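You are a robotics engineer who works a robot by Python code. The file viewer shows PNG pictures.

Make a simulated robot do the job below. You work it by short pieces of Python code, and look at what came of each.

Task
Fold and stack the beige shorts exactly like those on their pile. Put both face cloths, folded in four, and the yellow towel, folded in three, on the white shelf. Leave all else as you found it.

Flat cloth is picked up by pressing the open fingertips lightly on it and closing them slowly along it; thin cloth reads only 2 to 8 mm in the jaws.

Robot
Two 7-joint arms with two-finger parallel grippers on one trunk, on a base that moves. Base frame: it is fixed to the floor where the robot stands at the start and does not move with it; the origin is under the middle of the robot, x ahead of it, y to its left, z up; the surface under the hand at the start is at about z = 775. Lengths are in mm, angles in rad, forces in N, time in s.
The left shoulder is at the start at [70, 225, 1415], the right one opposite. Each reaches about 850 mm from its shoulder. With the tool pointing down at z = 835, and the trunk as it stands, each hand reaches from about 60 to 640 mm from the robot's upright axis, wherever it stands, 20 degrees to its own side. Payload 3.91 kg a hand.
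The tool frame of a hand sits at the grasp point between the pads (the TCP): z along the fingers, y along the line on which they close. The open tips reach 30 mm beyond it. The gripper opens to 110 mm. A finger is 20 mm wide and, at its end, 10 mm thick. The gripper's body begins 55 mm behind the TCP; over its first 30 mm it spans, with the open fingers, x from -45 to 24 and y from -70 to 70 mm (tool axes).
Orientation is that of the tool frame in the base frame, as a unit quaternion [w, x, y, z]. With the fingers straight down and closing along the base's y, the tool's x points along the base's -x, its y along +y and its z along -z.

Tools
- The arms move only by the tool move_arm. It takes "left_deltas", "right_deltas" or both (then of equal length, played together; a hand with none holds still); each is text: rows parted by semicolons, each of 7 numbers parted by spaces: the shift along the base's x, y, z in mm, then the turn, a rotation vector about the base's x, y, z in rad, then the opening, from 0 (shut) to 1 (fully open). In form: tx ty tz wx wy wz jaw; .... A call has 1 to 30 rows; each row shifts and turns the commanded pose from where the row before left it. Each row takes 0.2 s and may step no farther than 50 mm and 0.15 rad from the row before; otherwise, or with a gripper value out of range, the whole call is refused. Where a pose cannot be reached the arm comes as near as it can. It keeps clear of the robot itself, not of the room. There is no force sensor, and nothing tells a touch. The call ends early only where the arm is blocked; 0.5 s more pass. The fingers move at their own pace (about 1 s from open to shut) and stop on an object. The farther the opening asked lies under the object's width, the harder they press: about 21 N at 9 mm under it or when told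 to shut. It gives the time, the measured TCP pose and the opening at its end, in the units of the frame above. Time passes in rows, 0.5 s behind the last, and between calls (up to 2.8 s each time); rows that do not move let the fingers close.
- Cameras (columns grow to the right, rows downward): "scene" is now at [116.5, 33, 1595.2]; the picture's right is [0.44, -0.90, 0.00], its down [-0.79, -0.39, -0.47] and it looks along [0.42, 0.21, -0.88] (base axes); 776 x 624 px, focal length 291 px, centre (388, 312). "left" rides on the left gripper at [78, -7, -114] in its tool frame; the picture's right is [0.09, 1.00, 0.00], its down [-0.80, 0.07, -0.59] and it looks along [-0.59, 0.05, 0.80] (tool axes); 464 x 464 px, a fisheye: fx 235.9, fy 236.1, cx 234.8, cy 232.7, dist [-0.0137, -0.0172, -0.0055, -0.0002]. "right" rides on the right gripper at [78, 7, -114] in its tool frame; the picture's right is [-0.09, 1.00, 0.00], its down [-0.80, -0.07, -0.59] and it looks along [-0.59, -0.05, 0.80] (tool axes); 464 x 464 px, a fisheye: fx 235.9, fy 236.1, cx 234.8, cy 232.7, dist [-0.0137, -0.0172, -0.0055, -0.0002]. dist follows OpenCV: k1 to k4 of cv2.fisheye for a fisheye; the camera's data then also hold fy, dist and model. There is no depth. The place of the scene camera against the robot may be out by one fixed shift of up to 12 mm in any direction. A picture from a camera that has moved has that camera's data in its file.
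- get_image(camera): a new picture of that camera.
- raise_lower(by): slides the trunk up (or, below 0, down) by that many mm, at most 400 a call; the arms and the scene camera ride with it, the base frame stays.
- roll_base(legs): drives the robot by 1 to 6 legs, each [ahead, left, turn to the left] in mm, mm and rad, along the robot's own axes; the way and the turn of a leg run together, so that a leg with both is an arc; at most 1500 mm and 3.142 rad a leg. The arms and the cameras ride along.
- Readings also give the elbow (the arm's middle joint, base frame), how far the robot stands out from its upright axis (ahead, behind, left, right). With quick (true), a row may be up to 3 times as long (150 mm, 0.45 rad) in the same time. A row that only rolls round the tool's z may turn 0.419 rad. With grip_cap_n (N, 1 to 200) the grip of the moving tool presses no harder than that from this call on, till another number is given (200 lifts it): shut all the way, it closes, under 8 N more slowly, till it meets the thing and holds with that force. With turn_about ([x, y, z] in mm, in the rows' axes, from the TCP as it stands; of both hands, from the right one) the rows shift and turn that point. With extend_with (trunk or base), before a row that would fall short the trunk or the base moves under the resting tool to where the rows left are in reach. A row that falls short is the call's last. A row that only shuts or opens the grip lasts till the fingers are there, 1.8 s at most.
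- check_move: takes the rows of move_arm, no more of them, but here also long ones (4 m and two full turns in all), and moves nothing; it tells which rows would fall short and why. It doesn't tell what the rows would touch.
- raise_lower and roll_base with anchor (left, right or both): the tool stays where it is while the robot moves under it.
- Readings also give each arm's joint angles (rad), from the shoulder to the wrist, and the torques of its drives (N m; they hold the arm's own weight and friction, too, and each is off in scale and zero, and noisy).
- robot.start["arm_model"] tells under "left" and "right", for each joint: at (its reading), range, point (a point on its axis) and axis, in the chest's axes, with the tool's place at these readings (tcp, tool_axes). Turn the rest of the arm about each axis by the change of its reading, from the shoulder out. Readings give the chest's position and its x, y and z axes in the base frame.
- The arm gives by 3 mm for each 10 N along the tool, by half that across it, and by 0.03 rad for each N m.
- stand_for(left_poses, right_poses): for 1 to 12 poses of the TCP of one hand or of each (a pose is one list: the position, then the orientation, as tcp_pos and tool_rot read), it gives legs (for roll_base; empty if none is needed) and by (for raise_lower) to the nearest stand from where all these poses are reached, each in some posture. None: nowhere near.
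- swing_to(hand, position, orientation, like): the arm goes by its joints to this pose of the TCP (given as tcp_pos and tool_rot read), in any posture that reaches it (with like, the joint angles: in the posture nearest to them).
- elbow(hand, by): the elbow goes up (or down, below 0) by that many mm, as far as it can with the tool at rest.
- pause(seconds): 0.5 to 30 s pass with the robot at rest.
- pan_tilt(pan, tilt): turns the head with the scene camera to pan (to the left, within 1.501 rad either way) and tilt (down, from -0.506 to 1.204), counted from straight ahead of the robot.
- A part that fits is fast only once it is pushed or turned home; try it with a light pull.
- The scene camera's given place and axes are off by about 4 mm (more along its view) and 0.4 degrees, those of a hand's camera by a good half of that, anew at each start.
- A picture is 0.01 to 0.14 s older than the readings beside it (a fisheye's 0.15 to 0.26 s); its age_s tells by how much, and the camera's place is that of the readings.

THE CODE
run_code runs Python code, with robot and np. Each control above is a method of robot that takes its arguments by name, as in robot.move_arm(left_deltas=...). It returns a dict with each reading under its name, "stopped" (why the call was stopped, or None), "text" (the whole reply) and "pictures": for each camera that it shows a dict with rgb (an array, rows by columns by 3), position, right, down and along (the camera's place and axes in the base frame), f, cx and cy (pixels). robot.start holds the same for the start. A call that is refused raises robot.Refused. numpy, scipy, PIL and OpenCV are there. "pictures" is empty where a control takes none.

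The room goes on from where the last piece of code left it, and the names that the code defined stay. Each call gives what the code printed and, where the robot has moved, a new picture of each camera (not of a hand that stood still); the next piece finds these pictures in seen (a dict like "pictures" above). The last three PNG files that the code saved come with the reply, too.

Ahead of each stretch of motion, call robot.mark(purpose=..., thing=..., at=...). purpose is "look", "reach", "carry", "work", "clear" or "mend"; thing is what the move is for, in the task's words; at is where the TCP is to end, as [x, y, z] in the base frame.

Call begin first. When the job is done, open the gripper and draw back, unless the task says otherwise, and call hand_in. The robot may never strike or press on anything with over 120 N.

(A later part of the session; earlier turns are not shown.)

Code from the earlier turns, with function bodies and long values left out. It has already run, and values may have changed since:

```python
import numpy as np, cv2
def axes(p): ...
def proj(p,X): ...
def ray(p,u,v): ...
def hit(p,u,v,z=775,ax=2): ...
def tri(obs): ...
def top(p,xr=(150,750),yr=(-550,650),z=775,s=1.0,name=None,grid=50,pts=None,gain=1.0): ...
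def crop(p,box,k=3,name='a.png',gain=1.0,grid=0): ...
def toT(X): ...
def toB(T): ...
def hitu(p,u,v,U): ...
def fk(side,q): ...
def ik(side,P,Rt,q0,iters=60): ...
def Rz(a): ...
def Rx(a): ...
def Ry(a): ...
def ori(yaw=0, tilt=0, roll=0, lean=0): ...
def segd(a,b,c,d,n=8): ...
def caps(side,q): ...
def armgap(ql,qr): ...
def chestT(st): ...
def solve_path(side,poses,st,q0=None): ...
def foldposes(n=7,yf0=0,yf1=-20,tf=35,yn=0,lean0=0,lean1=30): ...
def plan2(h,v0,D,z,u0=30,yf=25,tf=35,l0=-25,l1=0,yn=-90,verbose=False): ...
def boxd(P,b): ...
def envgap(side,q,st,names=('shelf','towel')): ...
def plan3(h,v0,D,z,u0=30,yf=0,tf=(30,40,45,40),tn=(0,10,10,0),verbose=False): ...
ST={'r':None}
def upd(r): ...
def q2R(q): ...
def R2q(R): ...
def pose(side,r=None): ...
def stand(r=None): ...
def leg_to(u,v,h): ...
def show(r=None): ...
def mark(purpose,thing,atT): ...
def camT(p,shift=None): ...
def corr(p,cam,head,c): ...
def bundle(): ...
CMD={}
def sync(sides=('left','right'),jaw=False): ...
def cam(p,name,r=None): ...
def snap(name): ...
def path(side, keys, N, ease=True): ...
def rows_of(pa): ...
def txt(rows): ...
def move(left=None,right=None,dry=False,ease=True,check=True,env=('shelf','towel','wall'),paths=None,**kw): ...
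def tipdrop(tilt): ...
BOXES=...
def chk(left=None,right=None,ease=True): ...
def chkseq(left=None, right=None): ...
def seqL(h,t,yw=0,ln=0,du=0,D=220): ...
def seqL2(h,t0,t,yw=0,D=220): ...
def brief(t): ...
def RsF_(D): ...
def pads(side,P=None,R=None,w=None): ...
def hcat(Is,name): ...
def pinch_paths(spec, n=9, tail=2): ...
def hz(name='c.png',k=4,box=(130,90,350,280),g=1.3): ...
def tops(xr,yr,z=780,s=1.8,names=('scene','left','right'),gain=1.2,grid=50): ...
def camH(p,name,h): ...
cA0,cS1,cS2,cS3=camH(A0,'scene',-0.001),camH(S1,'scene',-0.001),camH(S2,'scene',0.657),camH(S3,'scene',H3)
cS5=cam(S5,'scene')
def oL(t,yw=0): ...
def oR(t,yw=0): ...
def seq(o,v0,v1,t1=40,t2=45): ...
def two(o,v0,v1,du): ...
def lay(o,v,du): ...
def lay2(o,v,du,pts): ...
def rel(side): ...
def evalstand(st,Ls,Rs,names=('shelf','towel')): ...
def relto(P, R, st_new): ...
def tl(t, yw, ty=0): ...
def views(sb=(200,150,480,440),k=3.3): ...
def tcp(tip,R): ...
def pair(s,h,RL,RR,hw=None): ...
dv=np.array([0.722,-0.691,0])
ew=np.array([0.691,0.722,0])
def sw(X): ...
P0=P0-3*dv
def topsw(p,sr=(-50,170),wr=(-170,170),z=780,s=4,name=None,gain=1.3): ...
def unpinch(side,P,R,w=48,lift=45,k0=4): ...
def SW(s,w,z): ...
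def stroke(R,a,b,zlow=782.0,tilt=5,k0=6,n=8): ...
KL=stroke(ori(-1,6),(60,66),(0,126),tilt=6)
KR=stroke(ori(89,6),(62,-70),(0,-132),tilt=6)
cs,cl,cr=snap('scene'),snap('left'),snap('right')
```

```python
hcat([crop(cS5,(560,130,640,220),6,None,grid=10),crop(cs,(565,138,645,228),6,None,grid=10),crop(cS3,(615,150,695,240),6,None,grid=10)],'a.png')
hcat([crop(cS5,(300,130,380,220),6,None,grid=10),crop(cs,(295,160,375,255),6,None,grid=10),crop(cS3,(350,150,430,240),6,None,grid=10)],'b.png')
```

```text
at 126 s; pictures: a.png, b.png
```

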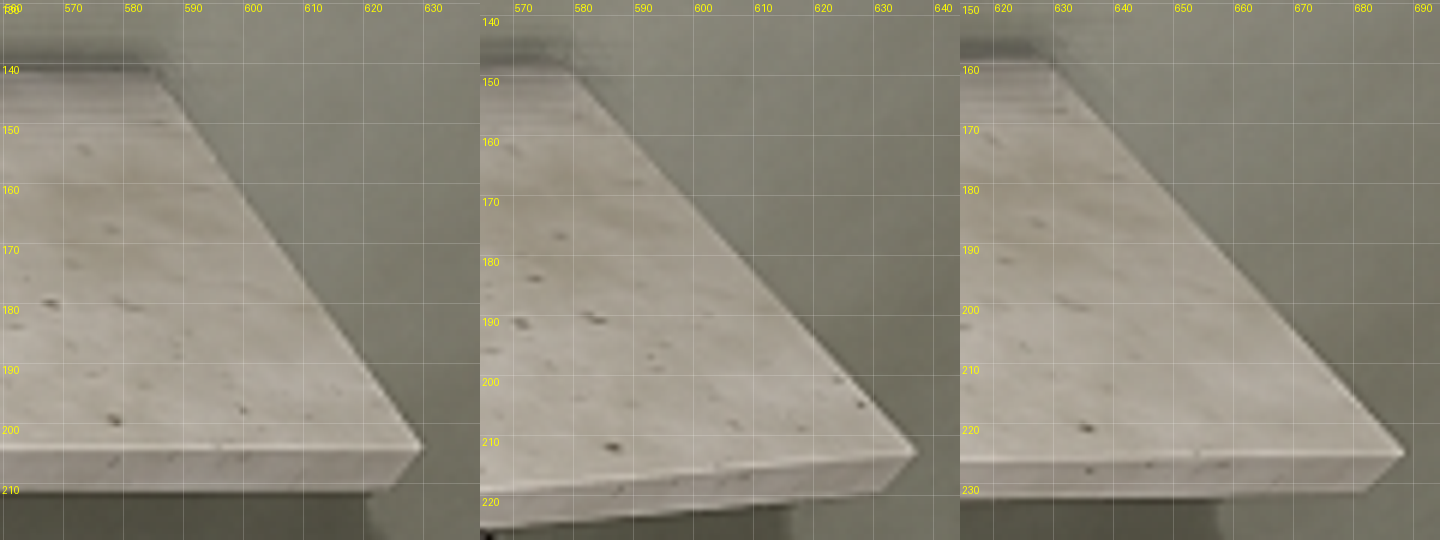

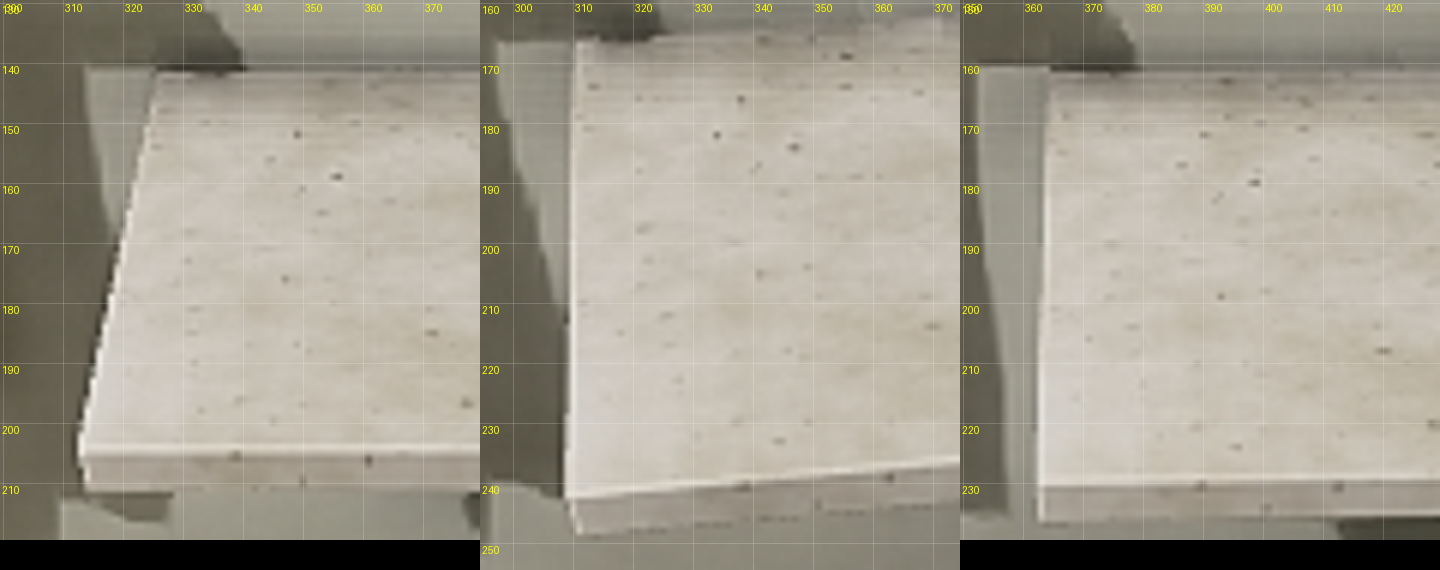

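```python
for nm,o in {
 'FR':[(cS5,629.7,204),(cs,637,212.8),(cS3,688.3,224.8),(cS1,498.6,219.5)],
 'speckR':[(cS5,578.5,199.6),(cs,586.6,212),(cS3,635.7,221)],
 'BR':[(cS5,585.5,141.5),(cs,579.5,149.5),(cS3,629.5,159.5),(cS2,728.4,160.2)],
 'FL':[(cS5,312.4,204.7),(cs,308.5,242.4),(cS3,362.4,230.2),(cS2,487,227.7)],
 'BL':[(cS5,325.3,141.5),(cs,310.3,166.5),(cS3,364.3,161.5),(cS2,465.9,160.9)],
 'speckL':[(cS5,355.6,159),(cs,346.8,184),(cS3,398.7,180),(cS2,550,185.7)]}.items(): print(nm,tri(o))
C=SW(8,33,0); print(C)
Rp=ori(136.3,0)
KR=[(7,[430,150,850],ori(125,3),60),(11,[C[0],C[1],828],Rp,64),(15,[C[0],C[1],808],Rp,64)]
KL=[(8,[440,360,920],ori(0,22),40),(15,[400,380,950],ori(0,30),44)]
move(KL,KR,dry=True)
```

```text
FR (array([ 597.1, -557.9, 1127. ]), [0.4, 0.9, 0.5, 0.7])
speckR (array([ 610.6, -463.2, 1126.7]), [0.2, 0.4, 0.4])
BR (array([ 819.7, -551.7, 1131.5]), [1.7, 2.8, 1.1, 0.8])
FL (array([ 595.4,   61.2, 1125.2]), [0.3, 0.7, 0.5, 1.2])
BL (array([ 826.9,   62.2, 1128.1]), [0.5, 1.2, 0.6, 0.4])
speckL (array([ 608.6,  -18.4, 1212.4]), [12.3, 7.9, 14.9, 8.8])
[463.9 179.9   0. ]
left max step 24.2 0.047 rows 15
right max step 24.6 0.121 rows 15
left ik err 0.5 env {'shelf': 178, 'towel': 179, 'wall': 265} q end [0.25, 2.07, -1.39, 2.36, 0.11, -0.36, 1.73]
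right ik err 30.0 env {'shelf': 132, 'towel': 227, 'wall': 294} q end [0.36, -0.36, -0.94, 0.97, -0.45, -1.39, -1.06]
arm gap 77
right hand would fall short: row 6, 7, 8, 9, 10 (row 6: the arm would meet the robot's body; short by 15.0 mm and 0.07 rad; no clear posture reaches the last pose from here; it does with the base 0.0 mm ahead and 100.0 to the left; it does with the tool turned by [0.419, -0.297, 0.0] rad about the base axes; with extend_with the robot looks for a place from which the rows are in reach)
at 126 s; pictures: scene
```

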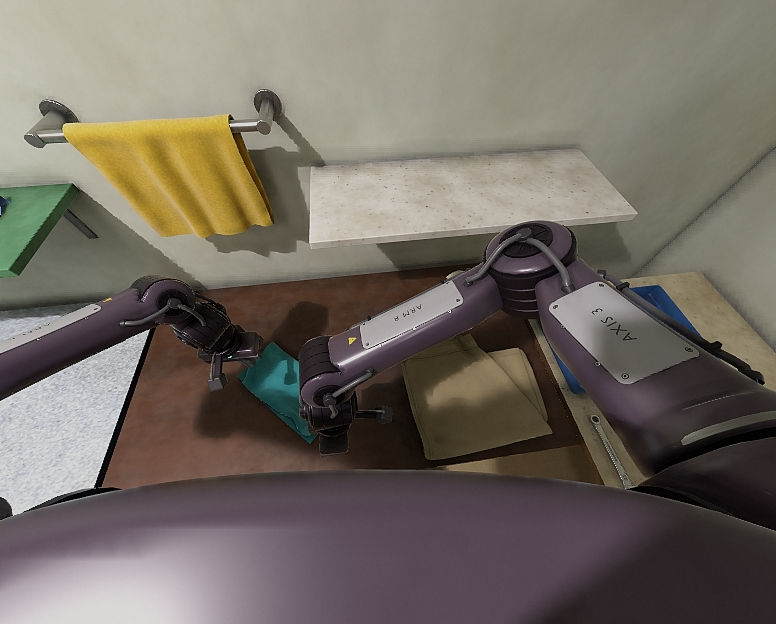

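```python
BOXES['shelf']=([594,-558,1104],[830,63,1128])
def shelfseq(o,C,Rp,v,t=52):
    return [([C[0],C[1],835],Rp),([C[0],C[1],808],Rp),([C[0],C[1],950],tl(15,-60 if o is oL else 120,0)),([500,(C[1]+v)/2,1200],o(40)),(tcp([600,v,1265],o(t)),o(t)),(tcp([778,v,1255],o(t)),o(t)),(tcp([778,v,1229],o(t)),o(t)),(tcp([663,v,1143],o(t)),o(t))]
Rp=ori(-43.7,0)
park=([400,-230,905],ori(60,20))
for t in (45,52,60):
    Ls=shelfseq(oL,C,Rp,-22,t); print(t,brief(chkseq(Ls,[park]*len(Ls))))
    Q=solve_path('left',Ls,stand(),ST['r']['left_joint angles']); print('  ',[(round(e),envgap('left',q_,stand(),('shelf','towel','wall'))) for q_,e in Q])
```

```text
45 ok
   [(0, [144, 217, 292]), (0, [157, 220, 292]), (0, [155, 212, 306]), (0, [85, 213, 294]), (0, [129, 208, 214]), (0, [119, 119, 36]), (0, [93, 104, 36]), (0, [7, 169, 151])]
52 ok
   [(0, [144, 217, 292]), (0, [157, 220, 292]), (0, [155, 212, 306]), (0, [85, 213, 294]), (0, [128, 208, 215]), (0, [118, 116, 37]), (0, [92, 103, 37]), (0, [6, 176, 152])]
60 ok
   [(0, [144, 217, 292]), (0, [157, 220, 292]), (0, [155, 212, 306]), (0, [85, 213, 294]), (0, [127, 209, 216]), (0, [108, 113, 37]), (0, [82, 103, 37]), (0, [5, 177, 153])]
at 126 s; pictures: scene
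```

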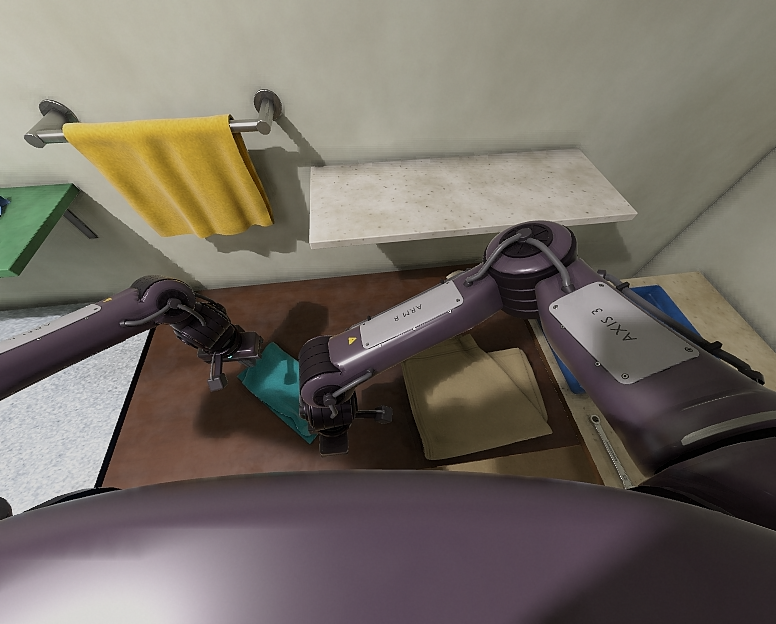

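```python
KL=[(9,[C[0]+3,C[1]+4,836],Rp,62),(14,[C[0],C[1],808.5],Rp,62)]
KR=[(5,[350,-10,890],ori(82,10),15),(14,[410,-220,905],ori(60,20),44)]
mark('reach','teal face cloth',[C[0],C[1],808.5])
r=move(KL,KR)
cs,cl=snap('scene'),snap('left')
hcat([topsw(cl,sr=(-90,100),wr=(-120,190),z=783,s=3,gain=1.1),topsw(cs,sr=(-90,100),wr=(-120,190),z=783,s=3)],'b.png')
```

```text
left at [463.7 179.5 811.6] err [-0.2 -0.4  3.1] rot err 0.004 w 61.9 elbow [ 327.1  421.7 1169. ] tq [9.1, 3.9, 4.81, 2.77, 0.17, 0.12, -0.04]
  right at [ 409.9 -220.1  904.6] err [-0.1 -0.1 -0.4] rot err 0.005 w 43.8 elbow [ 235.3 -514.9 1293. ] tq [8.52, 0.01, 8.86, 3.23, 0.71, 0.03, 0.11]
at 130 s; pictures: scene, right, left, b.png
```

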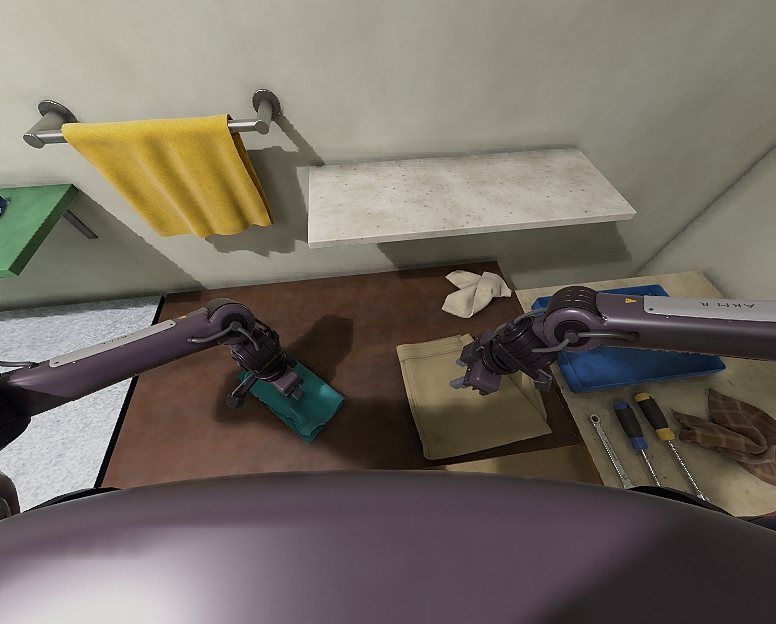

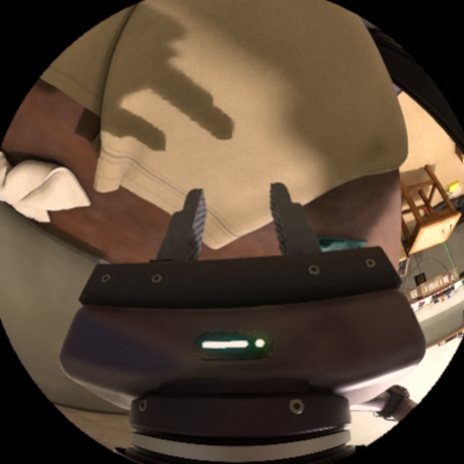

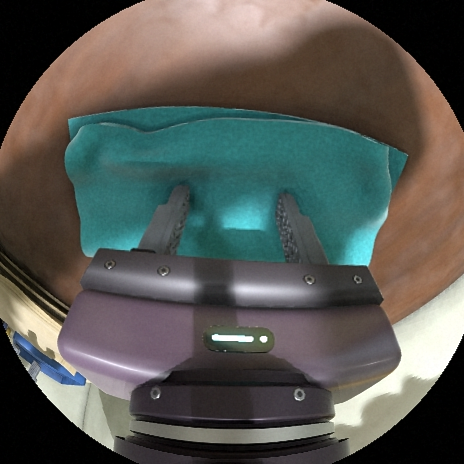

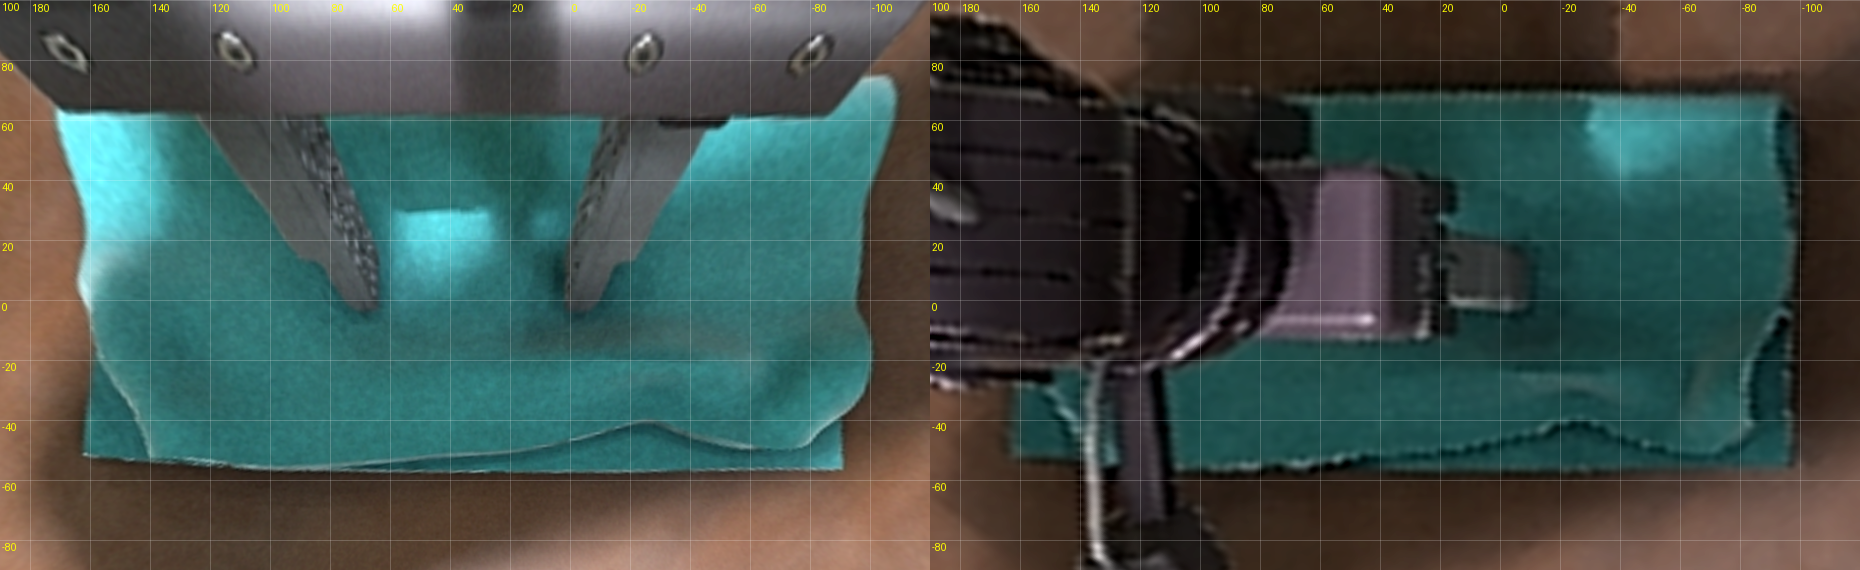

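```python
mark('work','teal face cloth',[C[0],C[1],808.5])
r=move([(11,None,None,0),(14,None,None,0)])
hz('a.png',box=(40,60,430,290),k=2.3,g=1.2)
print(r['left_width'])
if r['left_width']>4:
    mark('carry','teal face cloth',[468,170,960])
    r=move([(5,[C[0],C[1],880],Rp,0),(10,[468,170,960],tl(12,-52,0),0)])
    views(sb=(200,260,400,460),k=4)
```

```text
left at [463.7 178.7 811.9] err [-0.2 -1.2  3.4] rot err 0.005 w 10.1 elbow [ 327.1  421.7 1169. ] tq [8.17, 4.78, 4.3, 2.67, -0.23, 0.08, -0.06]
10.1
  left at [467.6 169.7 959.9] err [-0.4 -0.3 -0.1] rot err 0.004 w 9.4 elbow [ 345.9  446.3 1268. ] tq [10.2, 2.14, 6.31, 2.02, 0.12, -0.28, -0.09]
at 139 s; pictures: scene, left, a.png, c.png, b.png
```

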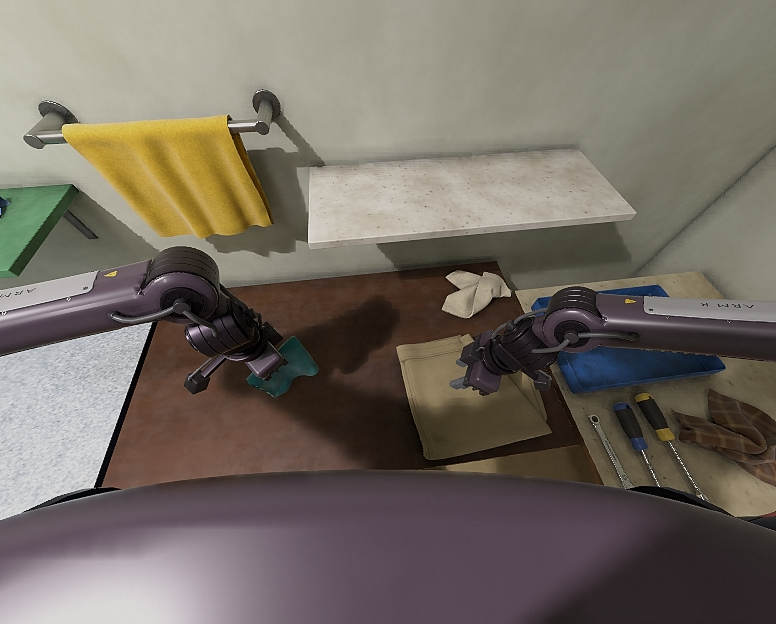

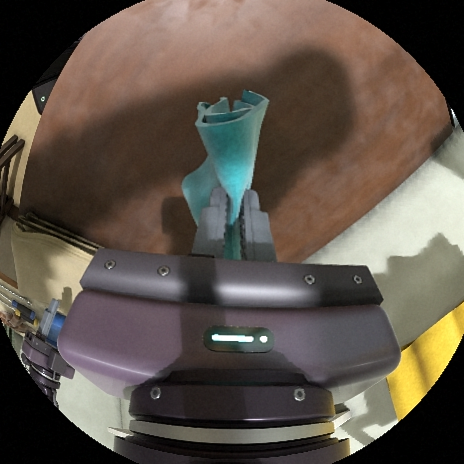

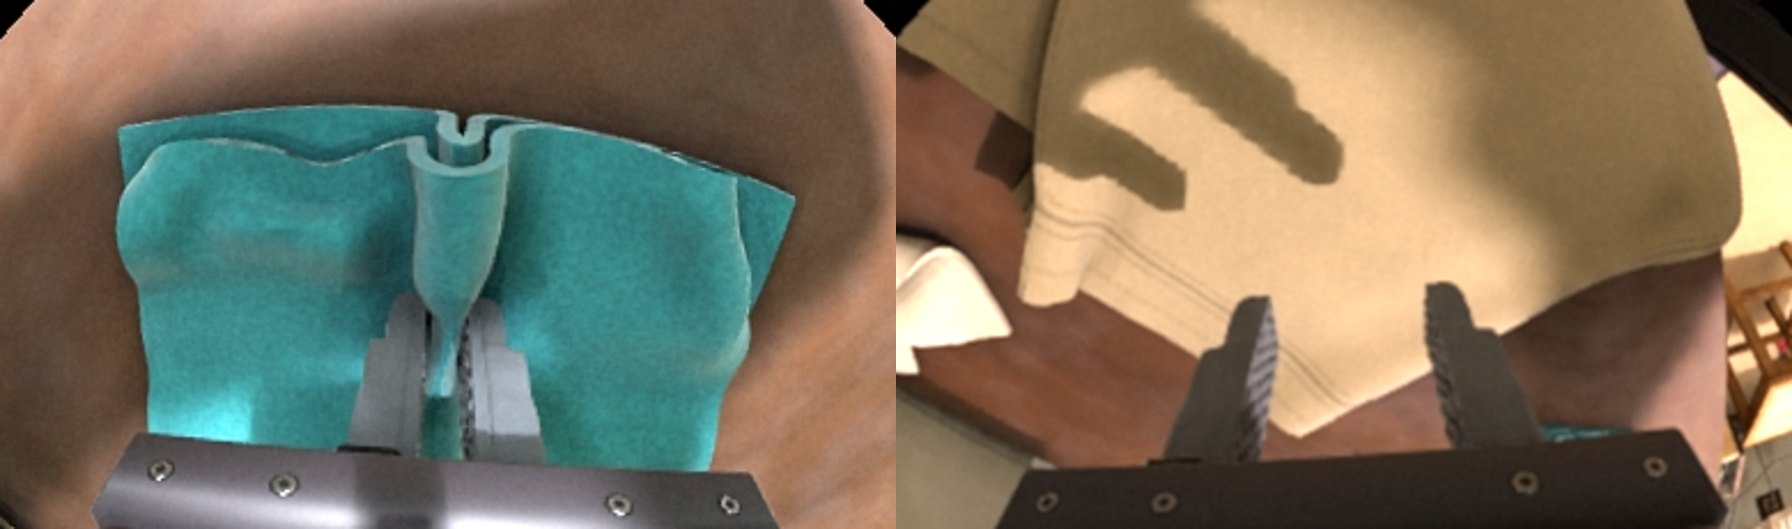

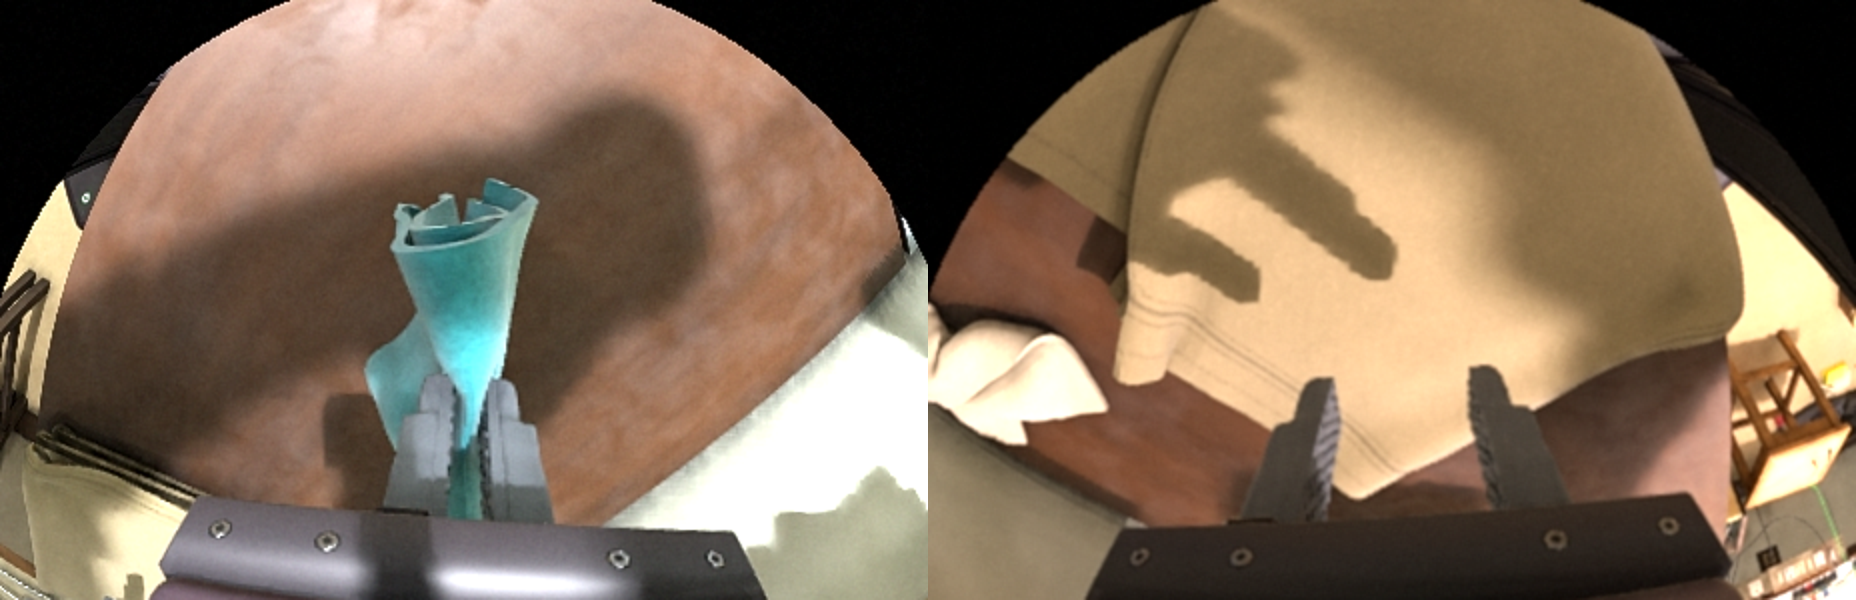

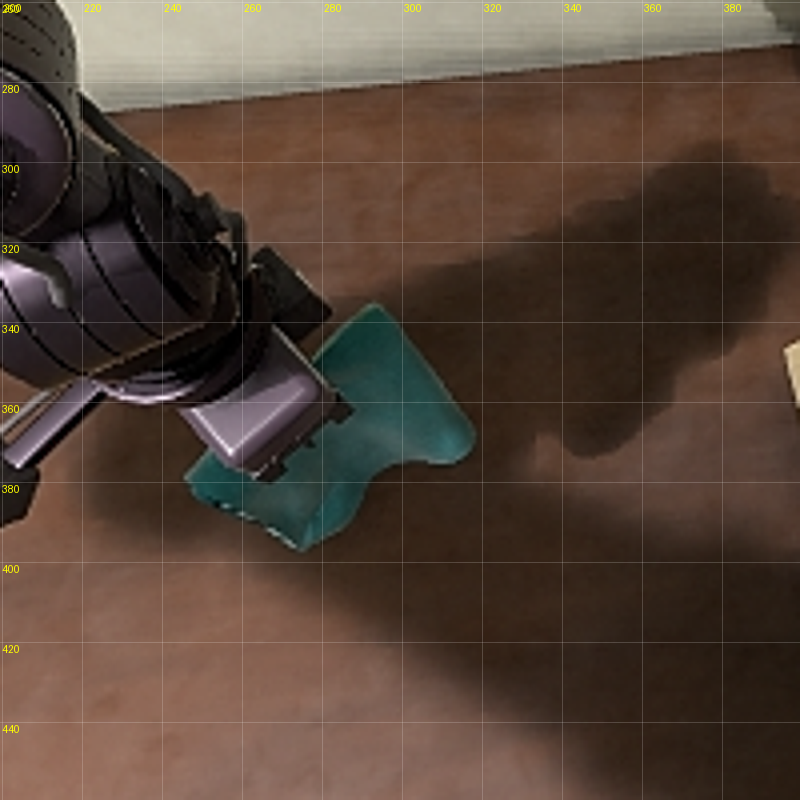

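```python
Rs_=oL(50)
KL=[(8,[485,105,1160],tl(30,-72,0),0),(14,tcp([570,20,1268],oL(45)),oL(45),0),(23,tcp([765,-22,1262],Rs_),Rs_,0)]
move(KL,None,dry=True)
```

```text
left max step 35.0 0.086 rows 23
left ik err 3.4 env {'shelf': 91, 'towel': 126, 'wall': 49} q end [2.01, 0.32, -1.69, 1.4, -1.33, -0.4, 1.16]
arm gap 299
every row is in reach
at 139 s; pictures: scene
```

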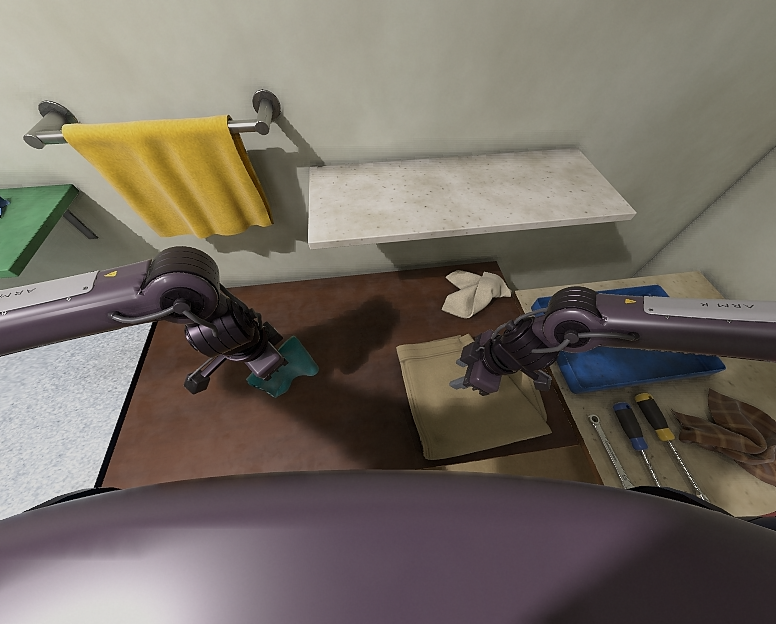

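```python
mark('carry','teal face cloth',KL[-1][1])
r=move(KL,None)
cs,cl,cr=snap('scene'),snap('left'),snap('right')
crop(cl,(60,20,400,280),3.5,'a.png',grid=20,gain=1.2); crop(cs,(260,60,480,260),4.5,'b.png',grid=20)
```

```text
left at [ 741.3  -23.3 1281.1] err [-0.7 -1.3 -0.2] rot err 0.002 w 9.1 elbow [ 397.   224.4 1506. ] tq [17.39, 2.58, 5.89, -5.35, 0.37, -0.87, 0.01]
at 145 s; pictures: scene, left, a.png, b.png
```

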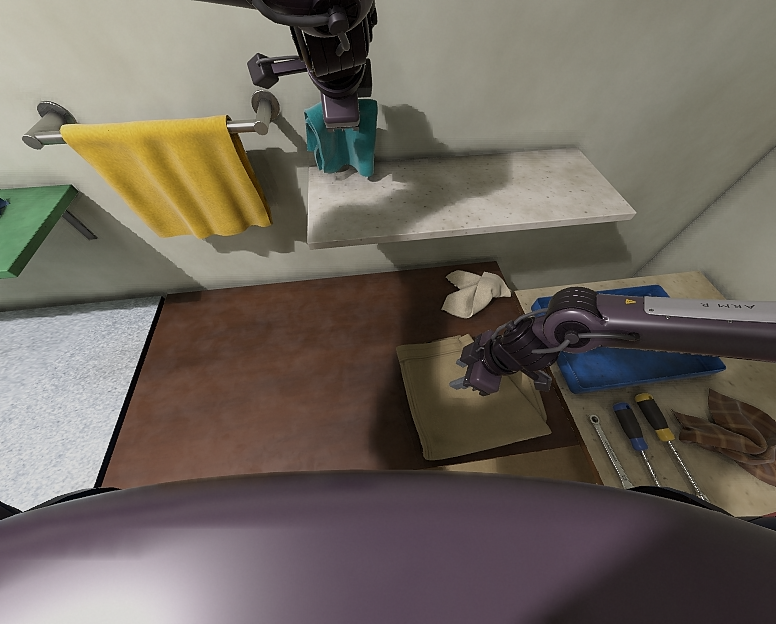

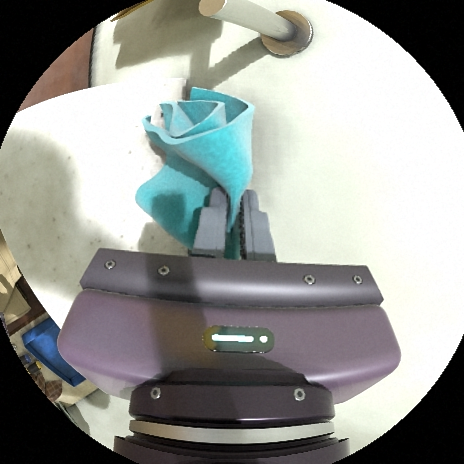

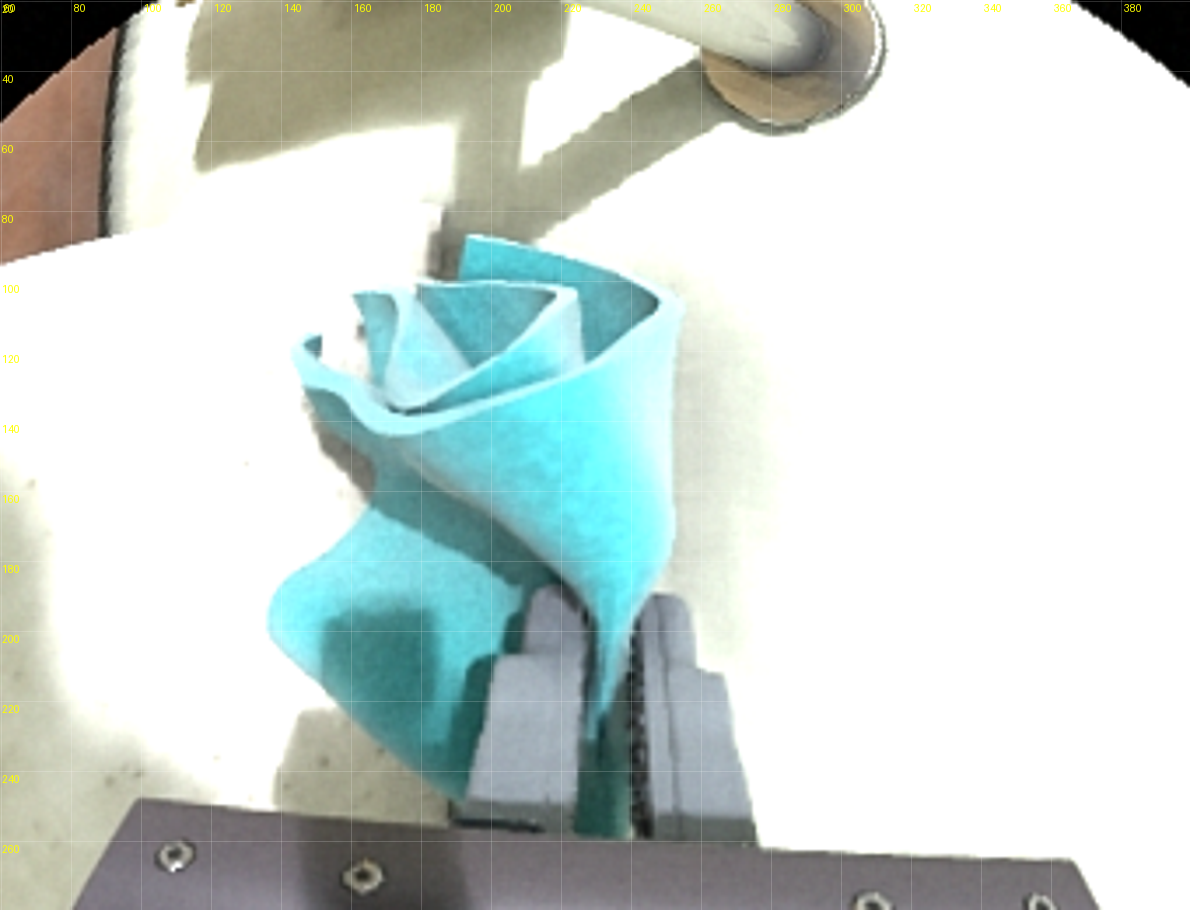

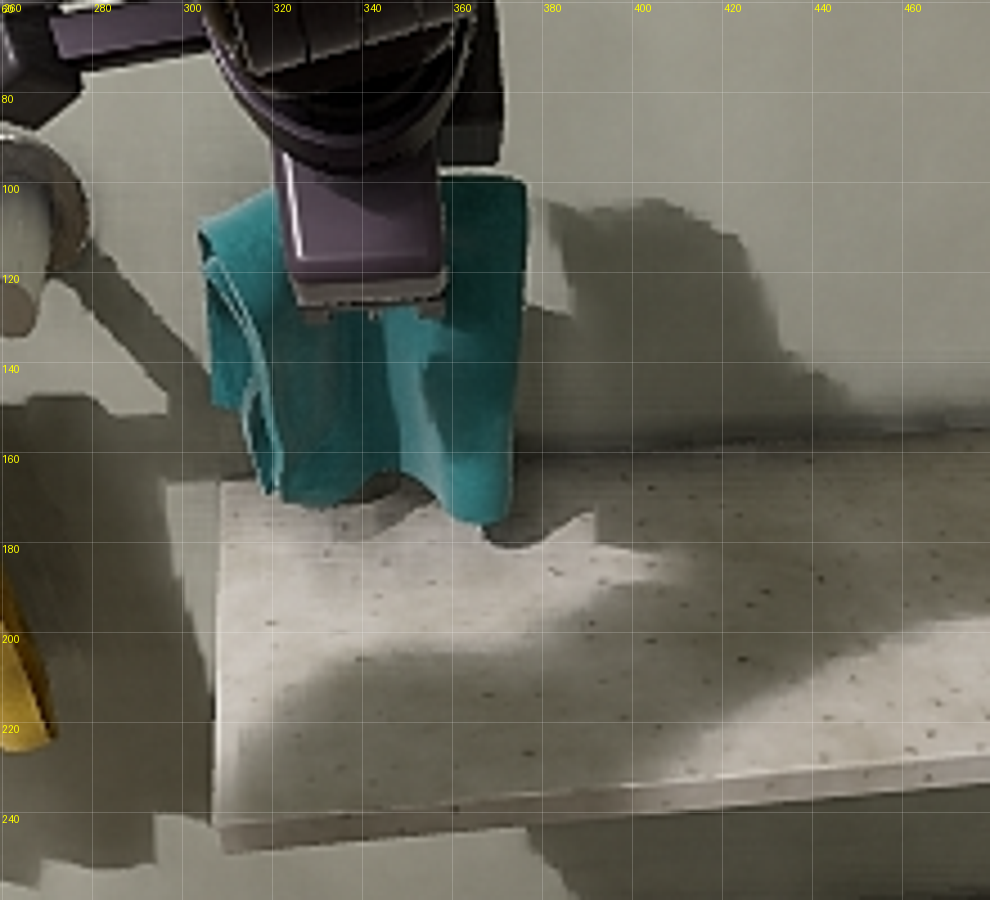

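```python
print(tri([(cs,367,175.5),(cl,137,200)]),tri([(cs,320,169),(cl,149,116)]),tri([(cs,307,149),(cl,193,87)]))
KL=[(k,tcp([u,-24,z],Rs_),Rs_,0) for k,u,z in [(3,766,1243),(6,745,1220),(11,700,1178),(17,655,1148)]]
mark('carry','teal face cloth',KL[-1][1])
r=move(KL,None)
cs,cl=snap('scene'),snap('left')
crop(cl,(60,20,400,280),3.5,'a.png',grid=20,gain=1.0); crop(cs,(270,110,430,260),6,'b.png',grid=20)
```

```text
(array([ 748.8,  -60.7, 1146.6]), [0.8, 0.8]) (array([ 761.4,   28.6, 1160. ]), [2.4, 2.4]) (array([ 796.4,   52.2, 1180.7]), [0.3, 0.3])
  left at [ 631.3  -24.  1167.2] err [-0.7  0.  -0.1] rot err 0.005 w 9.1 elbow [ 409.8  221.5 1490. ] tq [15.05, 2.55, 5.83, -3.91, -0.45, -0.81, -0.03]
at 149 s; pictures: scene, left, a.png, b.png
```

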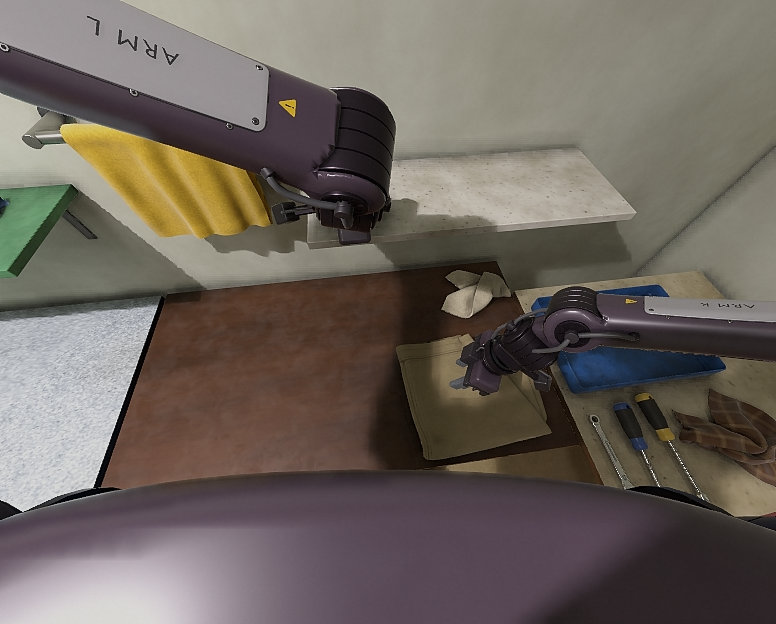

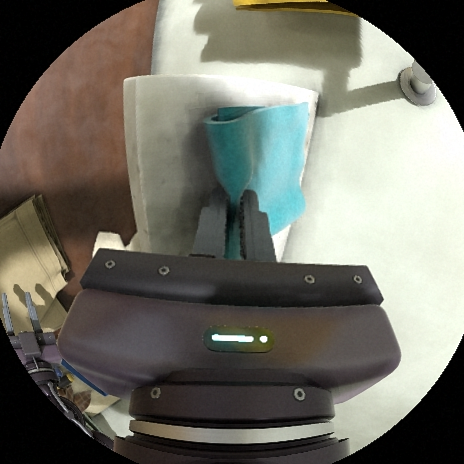

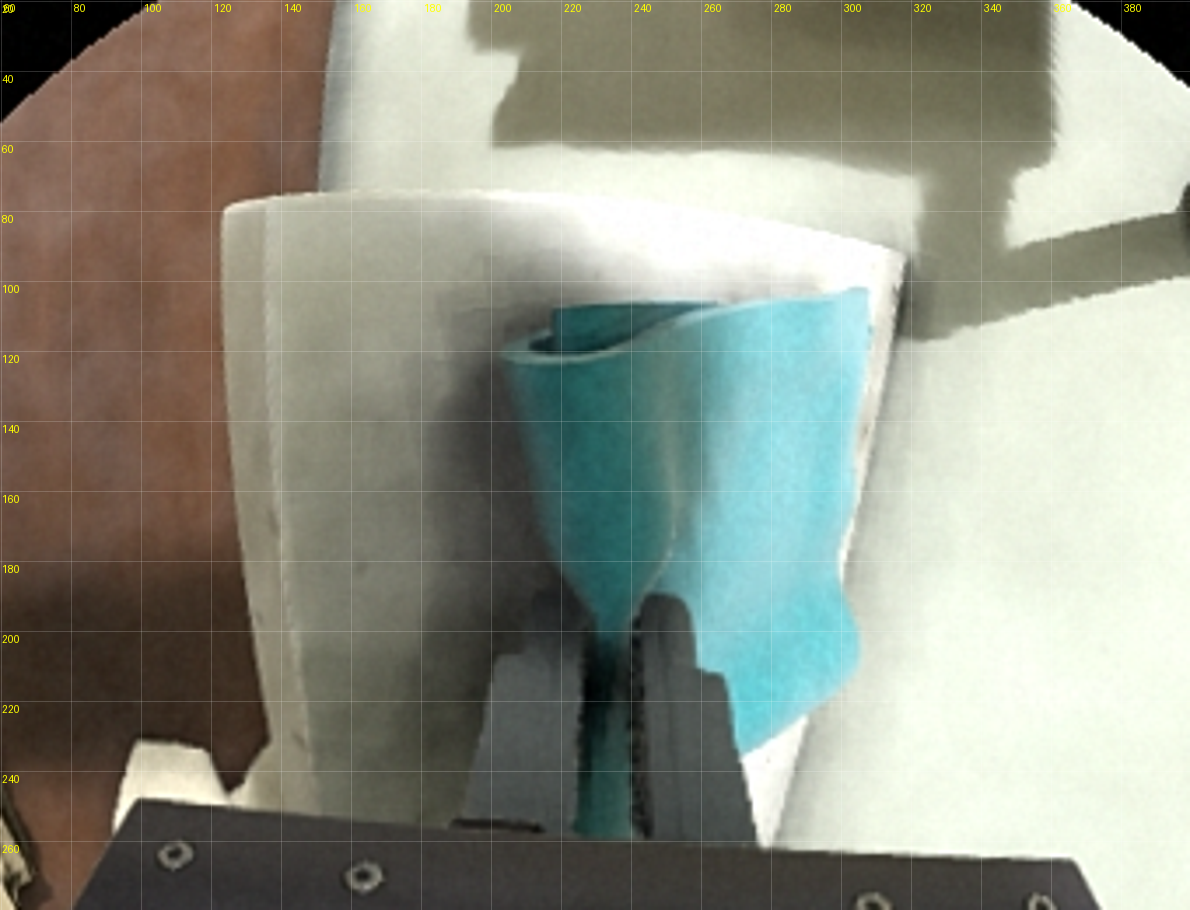

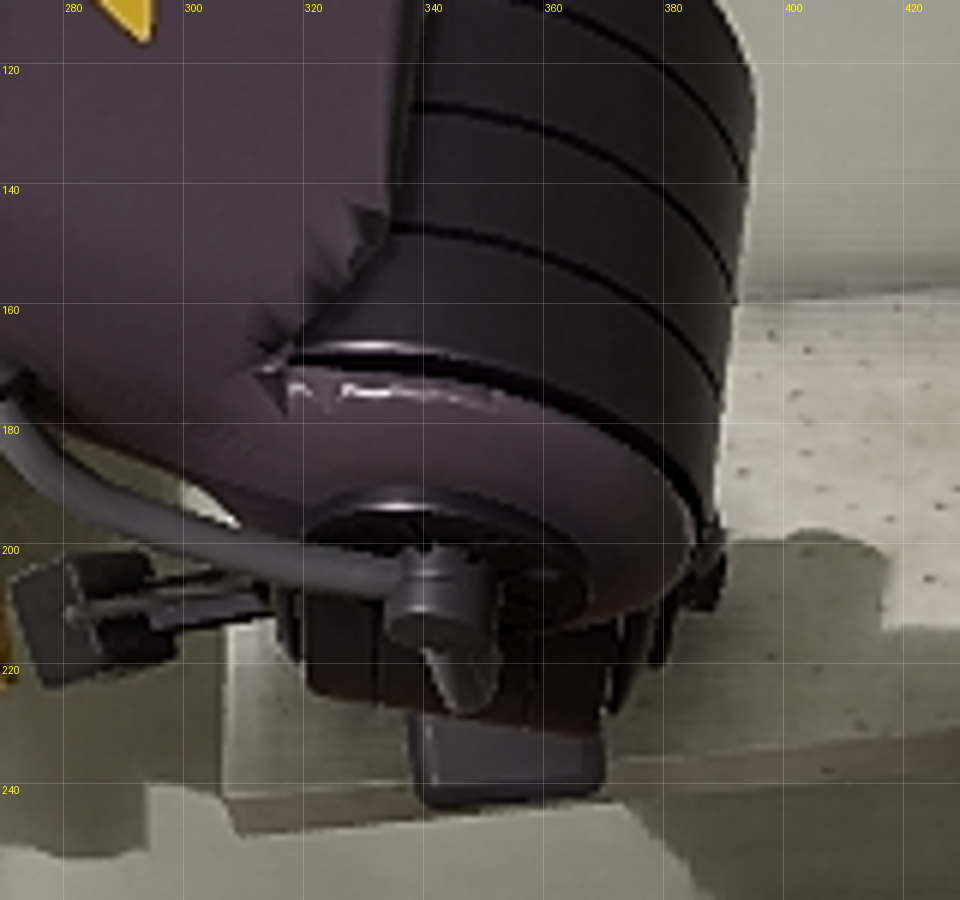

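```python
import inspect
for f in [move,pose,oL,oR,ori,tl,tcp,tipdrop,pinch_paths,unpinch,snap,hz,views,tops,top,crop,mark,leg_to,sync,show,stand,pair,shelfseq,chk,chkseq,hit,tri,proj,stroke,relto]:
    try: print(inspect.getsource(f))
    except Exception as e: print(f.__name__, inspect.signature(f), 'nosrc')
show()
print(CMD)
```

```text
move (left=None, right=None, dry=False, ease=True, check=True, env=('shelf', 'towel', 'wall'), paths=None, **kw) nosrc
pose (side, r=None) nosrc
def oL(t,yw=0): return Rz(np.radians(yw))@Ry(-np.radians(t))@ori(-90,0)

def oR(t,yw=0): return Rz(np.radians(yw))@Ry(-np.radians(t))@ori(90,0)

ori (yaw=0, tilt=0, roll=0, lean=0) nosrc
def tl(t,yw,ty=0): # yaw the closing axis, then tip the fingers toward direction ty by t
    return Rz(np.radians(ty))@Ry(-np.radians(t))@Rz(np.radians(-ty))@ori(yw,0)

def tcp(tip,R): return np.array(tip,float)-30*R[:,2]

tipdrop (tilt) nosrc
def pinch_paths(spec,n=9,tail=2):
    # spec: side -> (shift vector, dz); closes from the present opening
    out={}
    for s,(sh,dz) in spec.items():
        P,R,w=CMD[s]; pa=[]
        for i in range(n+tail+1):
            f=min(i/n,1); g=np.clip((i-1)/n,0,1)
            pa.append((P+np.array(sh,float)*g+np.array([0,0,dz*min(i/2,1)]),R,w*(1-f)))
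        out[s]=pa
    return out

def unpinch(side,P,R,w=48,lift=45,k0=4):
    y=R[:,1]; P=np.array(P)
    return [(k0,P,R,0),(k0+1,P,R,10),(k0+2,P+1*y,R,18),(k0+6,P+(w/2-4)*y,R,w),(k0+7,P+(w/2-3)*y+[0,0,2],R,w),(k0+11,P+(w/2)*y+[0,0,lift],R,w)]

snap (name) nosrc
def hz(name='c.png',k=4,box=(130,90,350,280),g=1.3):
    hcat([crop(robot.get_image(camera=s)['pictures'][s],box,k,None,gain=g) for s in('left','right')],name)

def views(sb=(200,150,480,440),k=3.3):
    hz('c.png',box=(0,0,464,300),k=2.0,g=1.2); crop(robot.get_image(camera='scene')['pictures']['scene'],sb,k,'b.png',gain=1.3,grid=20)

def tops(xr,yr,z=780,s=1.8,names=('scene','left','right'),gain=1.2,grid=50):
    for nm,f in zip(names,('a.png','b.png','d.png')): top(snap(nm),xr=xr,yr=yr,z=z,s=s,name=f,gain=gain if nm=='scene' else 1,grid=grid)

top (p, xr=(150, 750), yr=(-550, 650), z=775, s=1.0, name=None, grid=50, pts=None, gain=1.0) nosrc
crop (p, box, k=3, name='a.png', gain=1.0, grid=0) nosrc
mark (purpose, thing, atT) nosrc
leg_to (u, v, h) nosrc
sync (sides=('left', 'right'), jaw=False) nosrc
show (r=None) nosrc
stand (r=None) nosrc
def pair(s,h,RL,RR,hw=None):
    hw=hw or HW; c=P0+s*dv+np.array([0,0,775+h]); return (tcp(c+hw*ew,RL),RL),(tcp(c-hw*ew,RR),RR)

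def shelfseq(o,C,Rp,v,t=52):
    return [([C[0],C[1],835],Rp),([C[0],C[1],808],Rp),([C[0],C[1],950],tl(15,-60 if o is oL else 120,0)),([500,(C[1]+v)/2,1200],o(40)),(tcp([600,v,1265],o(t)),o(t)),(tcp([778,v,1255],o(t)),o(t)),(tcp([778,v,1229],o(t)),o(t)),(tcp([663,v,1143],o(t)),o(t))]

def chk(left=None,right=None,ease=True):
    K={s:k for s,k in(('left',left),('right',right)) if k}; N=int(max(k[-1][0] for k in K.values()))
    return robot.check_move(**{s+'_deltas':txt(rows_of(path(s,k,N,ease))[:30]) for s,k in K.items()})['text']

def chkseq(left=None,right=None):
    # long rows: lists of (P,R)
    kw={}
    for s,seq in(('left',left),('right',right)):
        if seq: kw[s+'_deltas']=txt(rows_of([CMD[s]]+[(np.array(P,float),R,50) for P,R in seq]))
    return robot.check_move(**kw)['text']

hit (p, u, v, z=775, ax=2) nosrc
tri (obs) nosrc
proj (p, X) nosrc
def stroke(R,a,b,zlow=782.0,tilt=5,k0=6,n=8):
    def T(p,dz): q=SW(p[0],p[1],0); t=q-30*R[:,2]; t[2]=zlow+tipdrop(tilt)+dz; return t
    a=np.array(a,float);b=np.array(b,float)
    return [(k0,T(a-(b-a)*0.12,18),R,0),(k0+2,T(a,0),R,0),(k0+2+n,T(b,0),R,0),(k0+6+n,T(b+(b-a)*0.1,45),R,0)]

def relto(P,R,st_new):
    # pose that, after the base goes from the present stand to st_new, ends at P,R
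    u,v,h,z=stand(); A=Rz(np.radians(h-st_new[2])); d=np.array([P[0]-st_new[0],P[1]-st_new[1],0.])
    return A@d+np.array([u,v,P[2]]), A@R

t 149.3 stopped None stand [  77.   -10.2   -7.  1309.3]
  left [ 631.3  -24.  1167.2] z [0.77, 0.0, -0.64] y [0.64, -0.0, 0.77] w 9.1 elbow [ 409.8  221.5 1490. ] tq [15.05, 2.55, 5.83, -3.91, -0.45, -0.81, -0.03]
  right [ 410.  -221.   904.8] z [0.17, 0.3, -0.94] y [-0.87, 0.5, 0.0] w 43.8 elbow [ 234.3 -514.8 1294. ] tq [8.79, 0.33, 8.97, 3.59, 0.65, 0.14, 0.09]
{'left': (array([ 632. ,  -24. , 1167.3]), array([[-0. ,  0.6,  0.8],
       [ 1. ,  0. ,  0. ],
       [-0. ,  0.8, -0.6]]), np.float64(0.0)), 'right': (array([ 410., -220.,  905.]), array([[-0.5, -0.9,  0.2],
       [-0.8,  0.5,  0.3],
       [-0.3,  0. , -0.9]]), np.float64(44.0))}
at 149 s; pictures: none, as the robot has not moved
```

```python
p=snap('scene'); crop(p,(0,0,776,624),1.5,'a.png',gain=1.2)
crop(snap('left'),(0,0,464,464),2,'b.png',gain=1.1)
crop(snap('right'),(0,0,464,464),2,'c.png',gain=1.1)
```

```text
at 149 s; pictures: a.png, b.png, c.png
```

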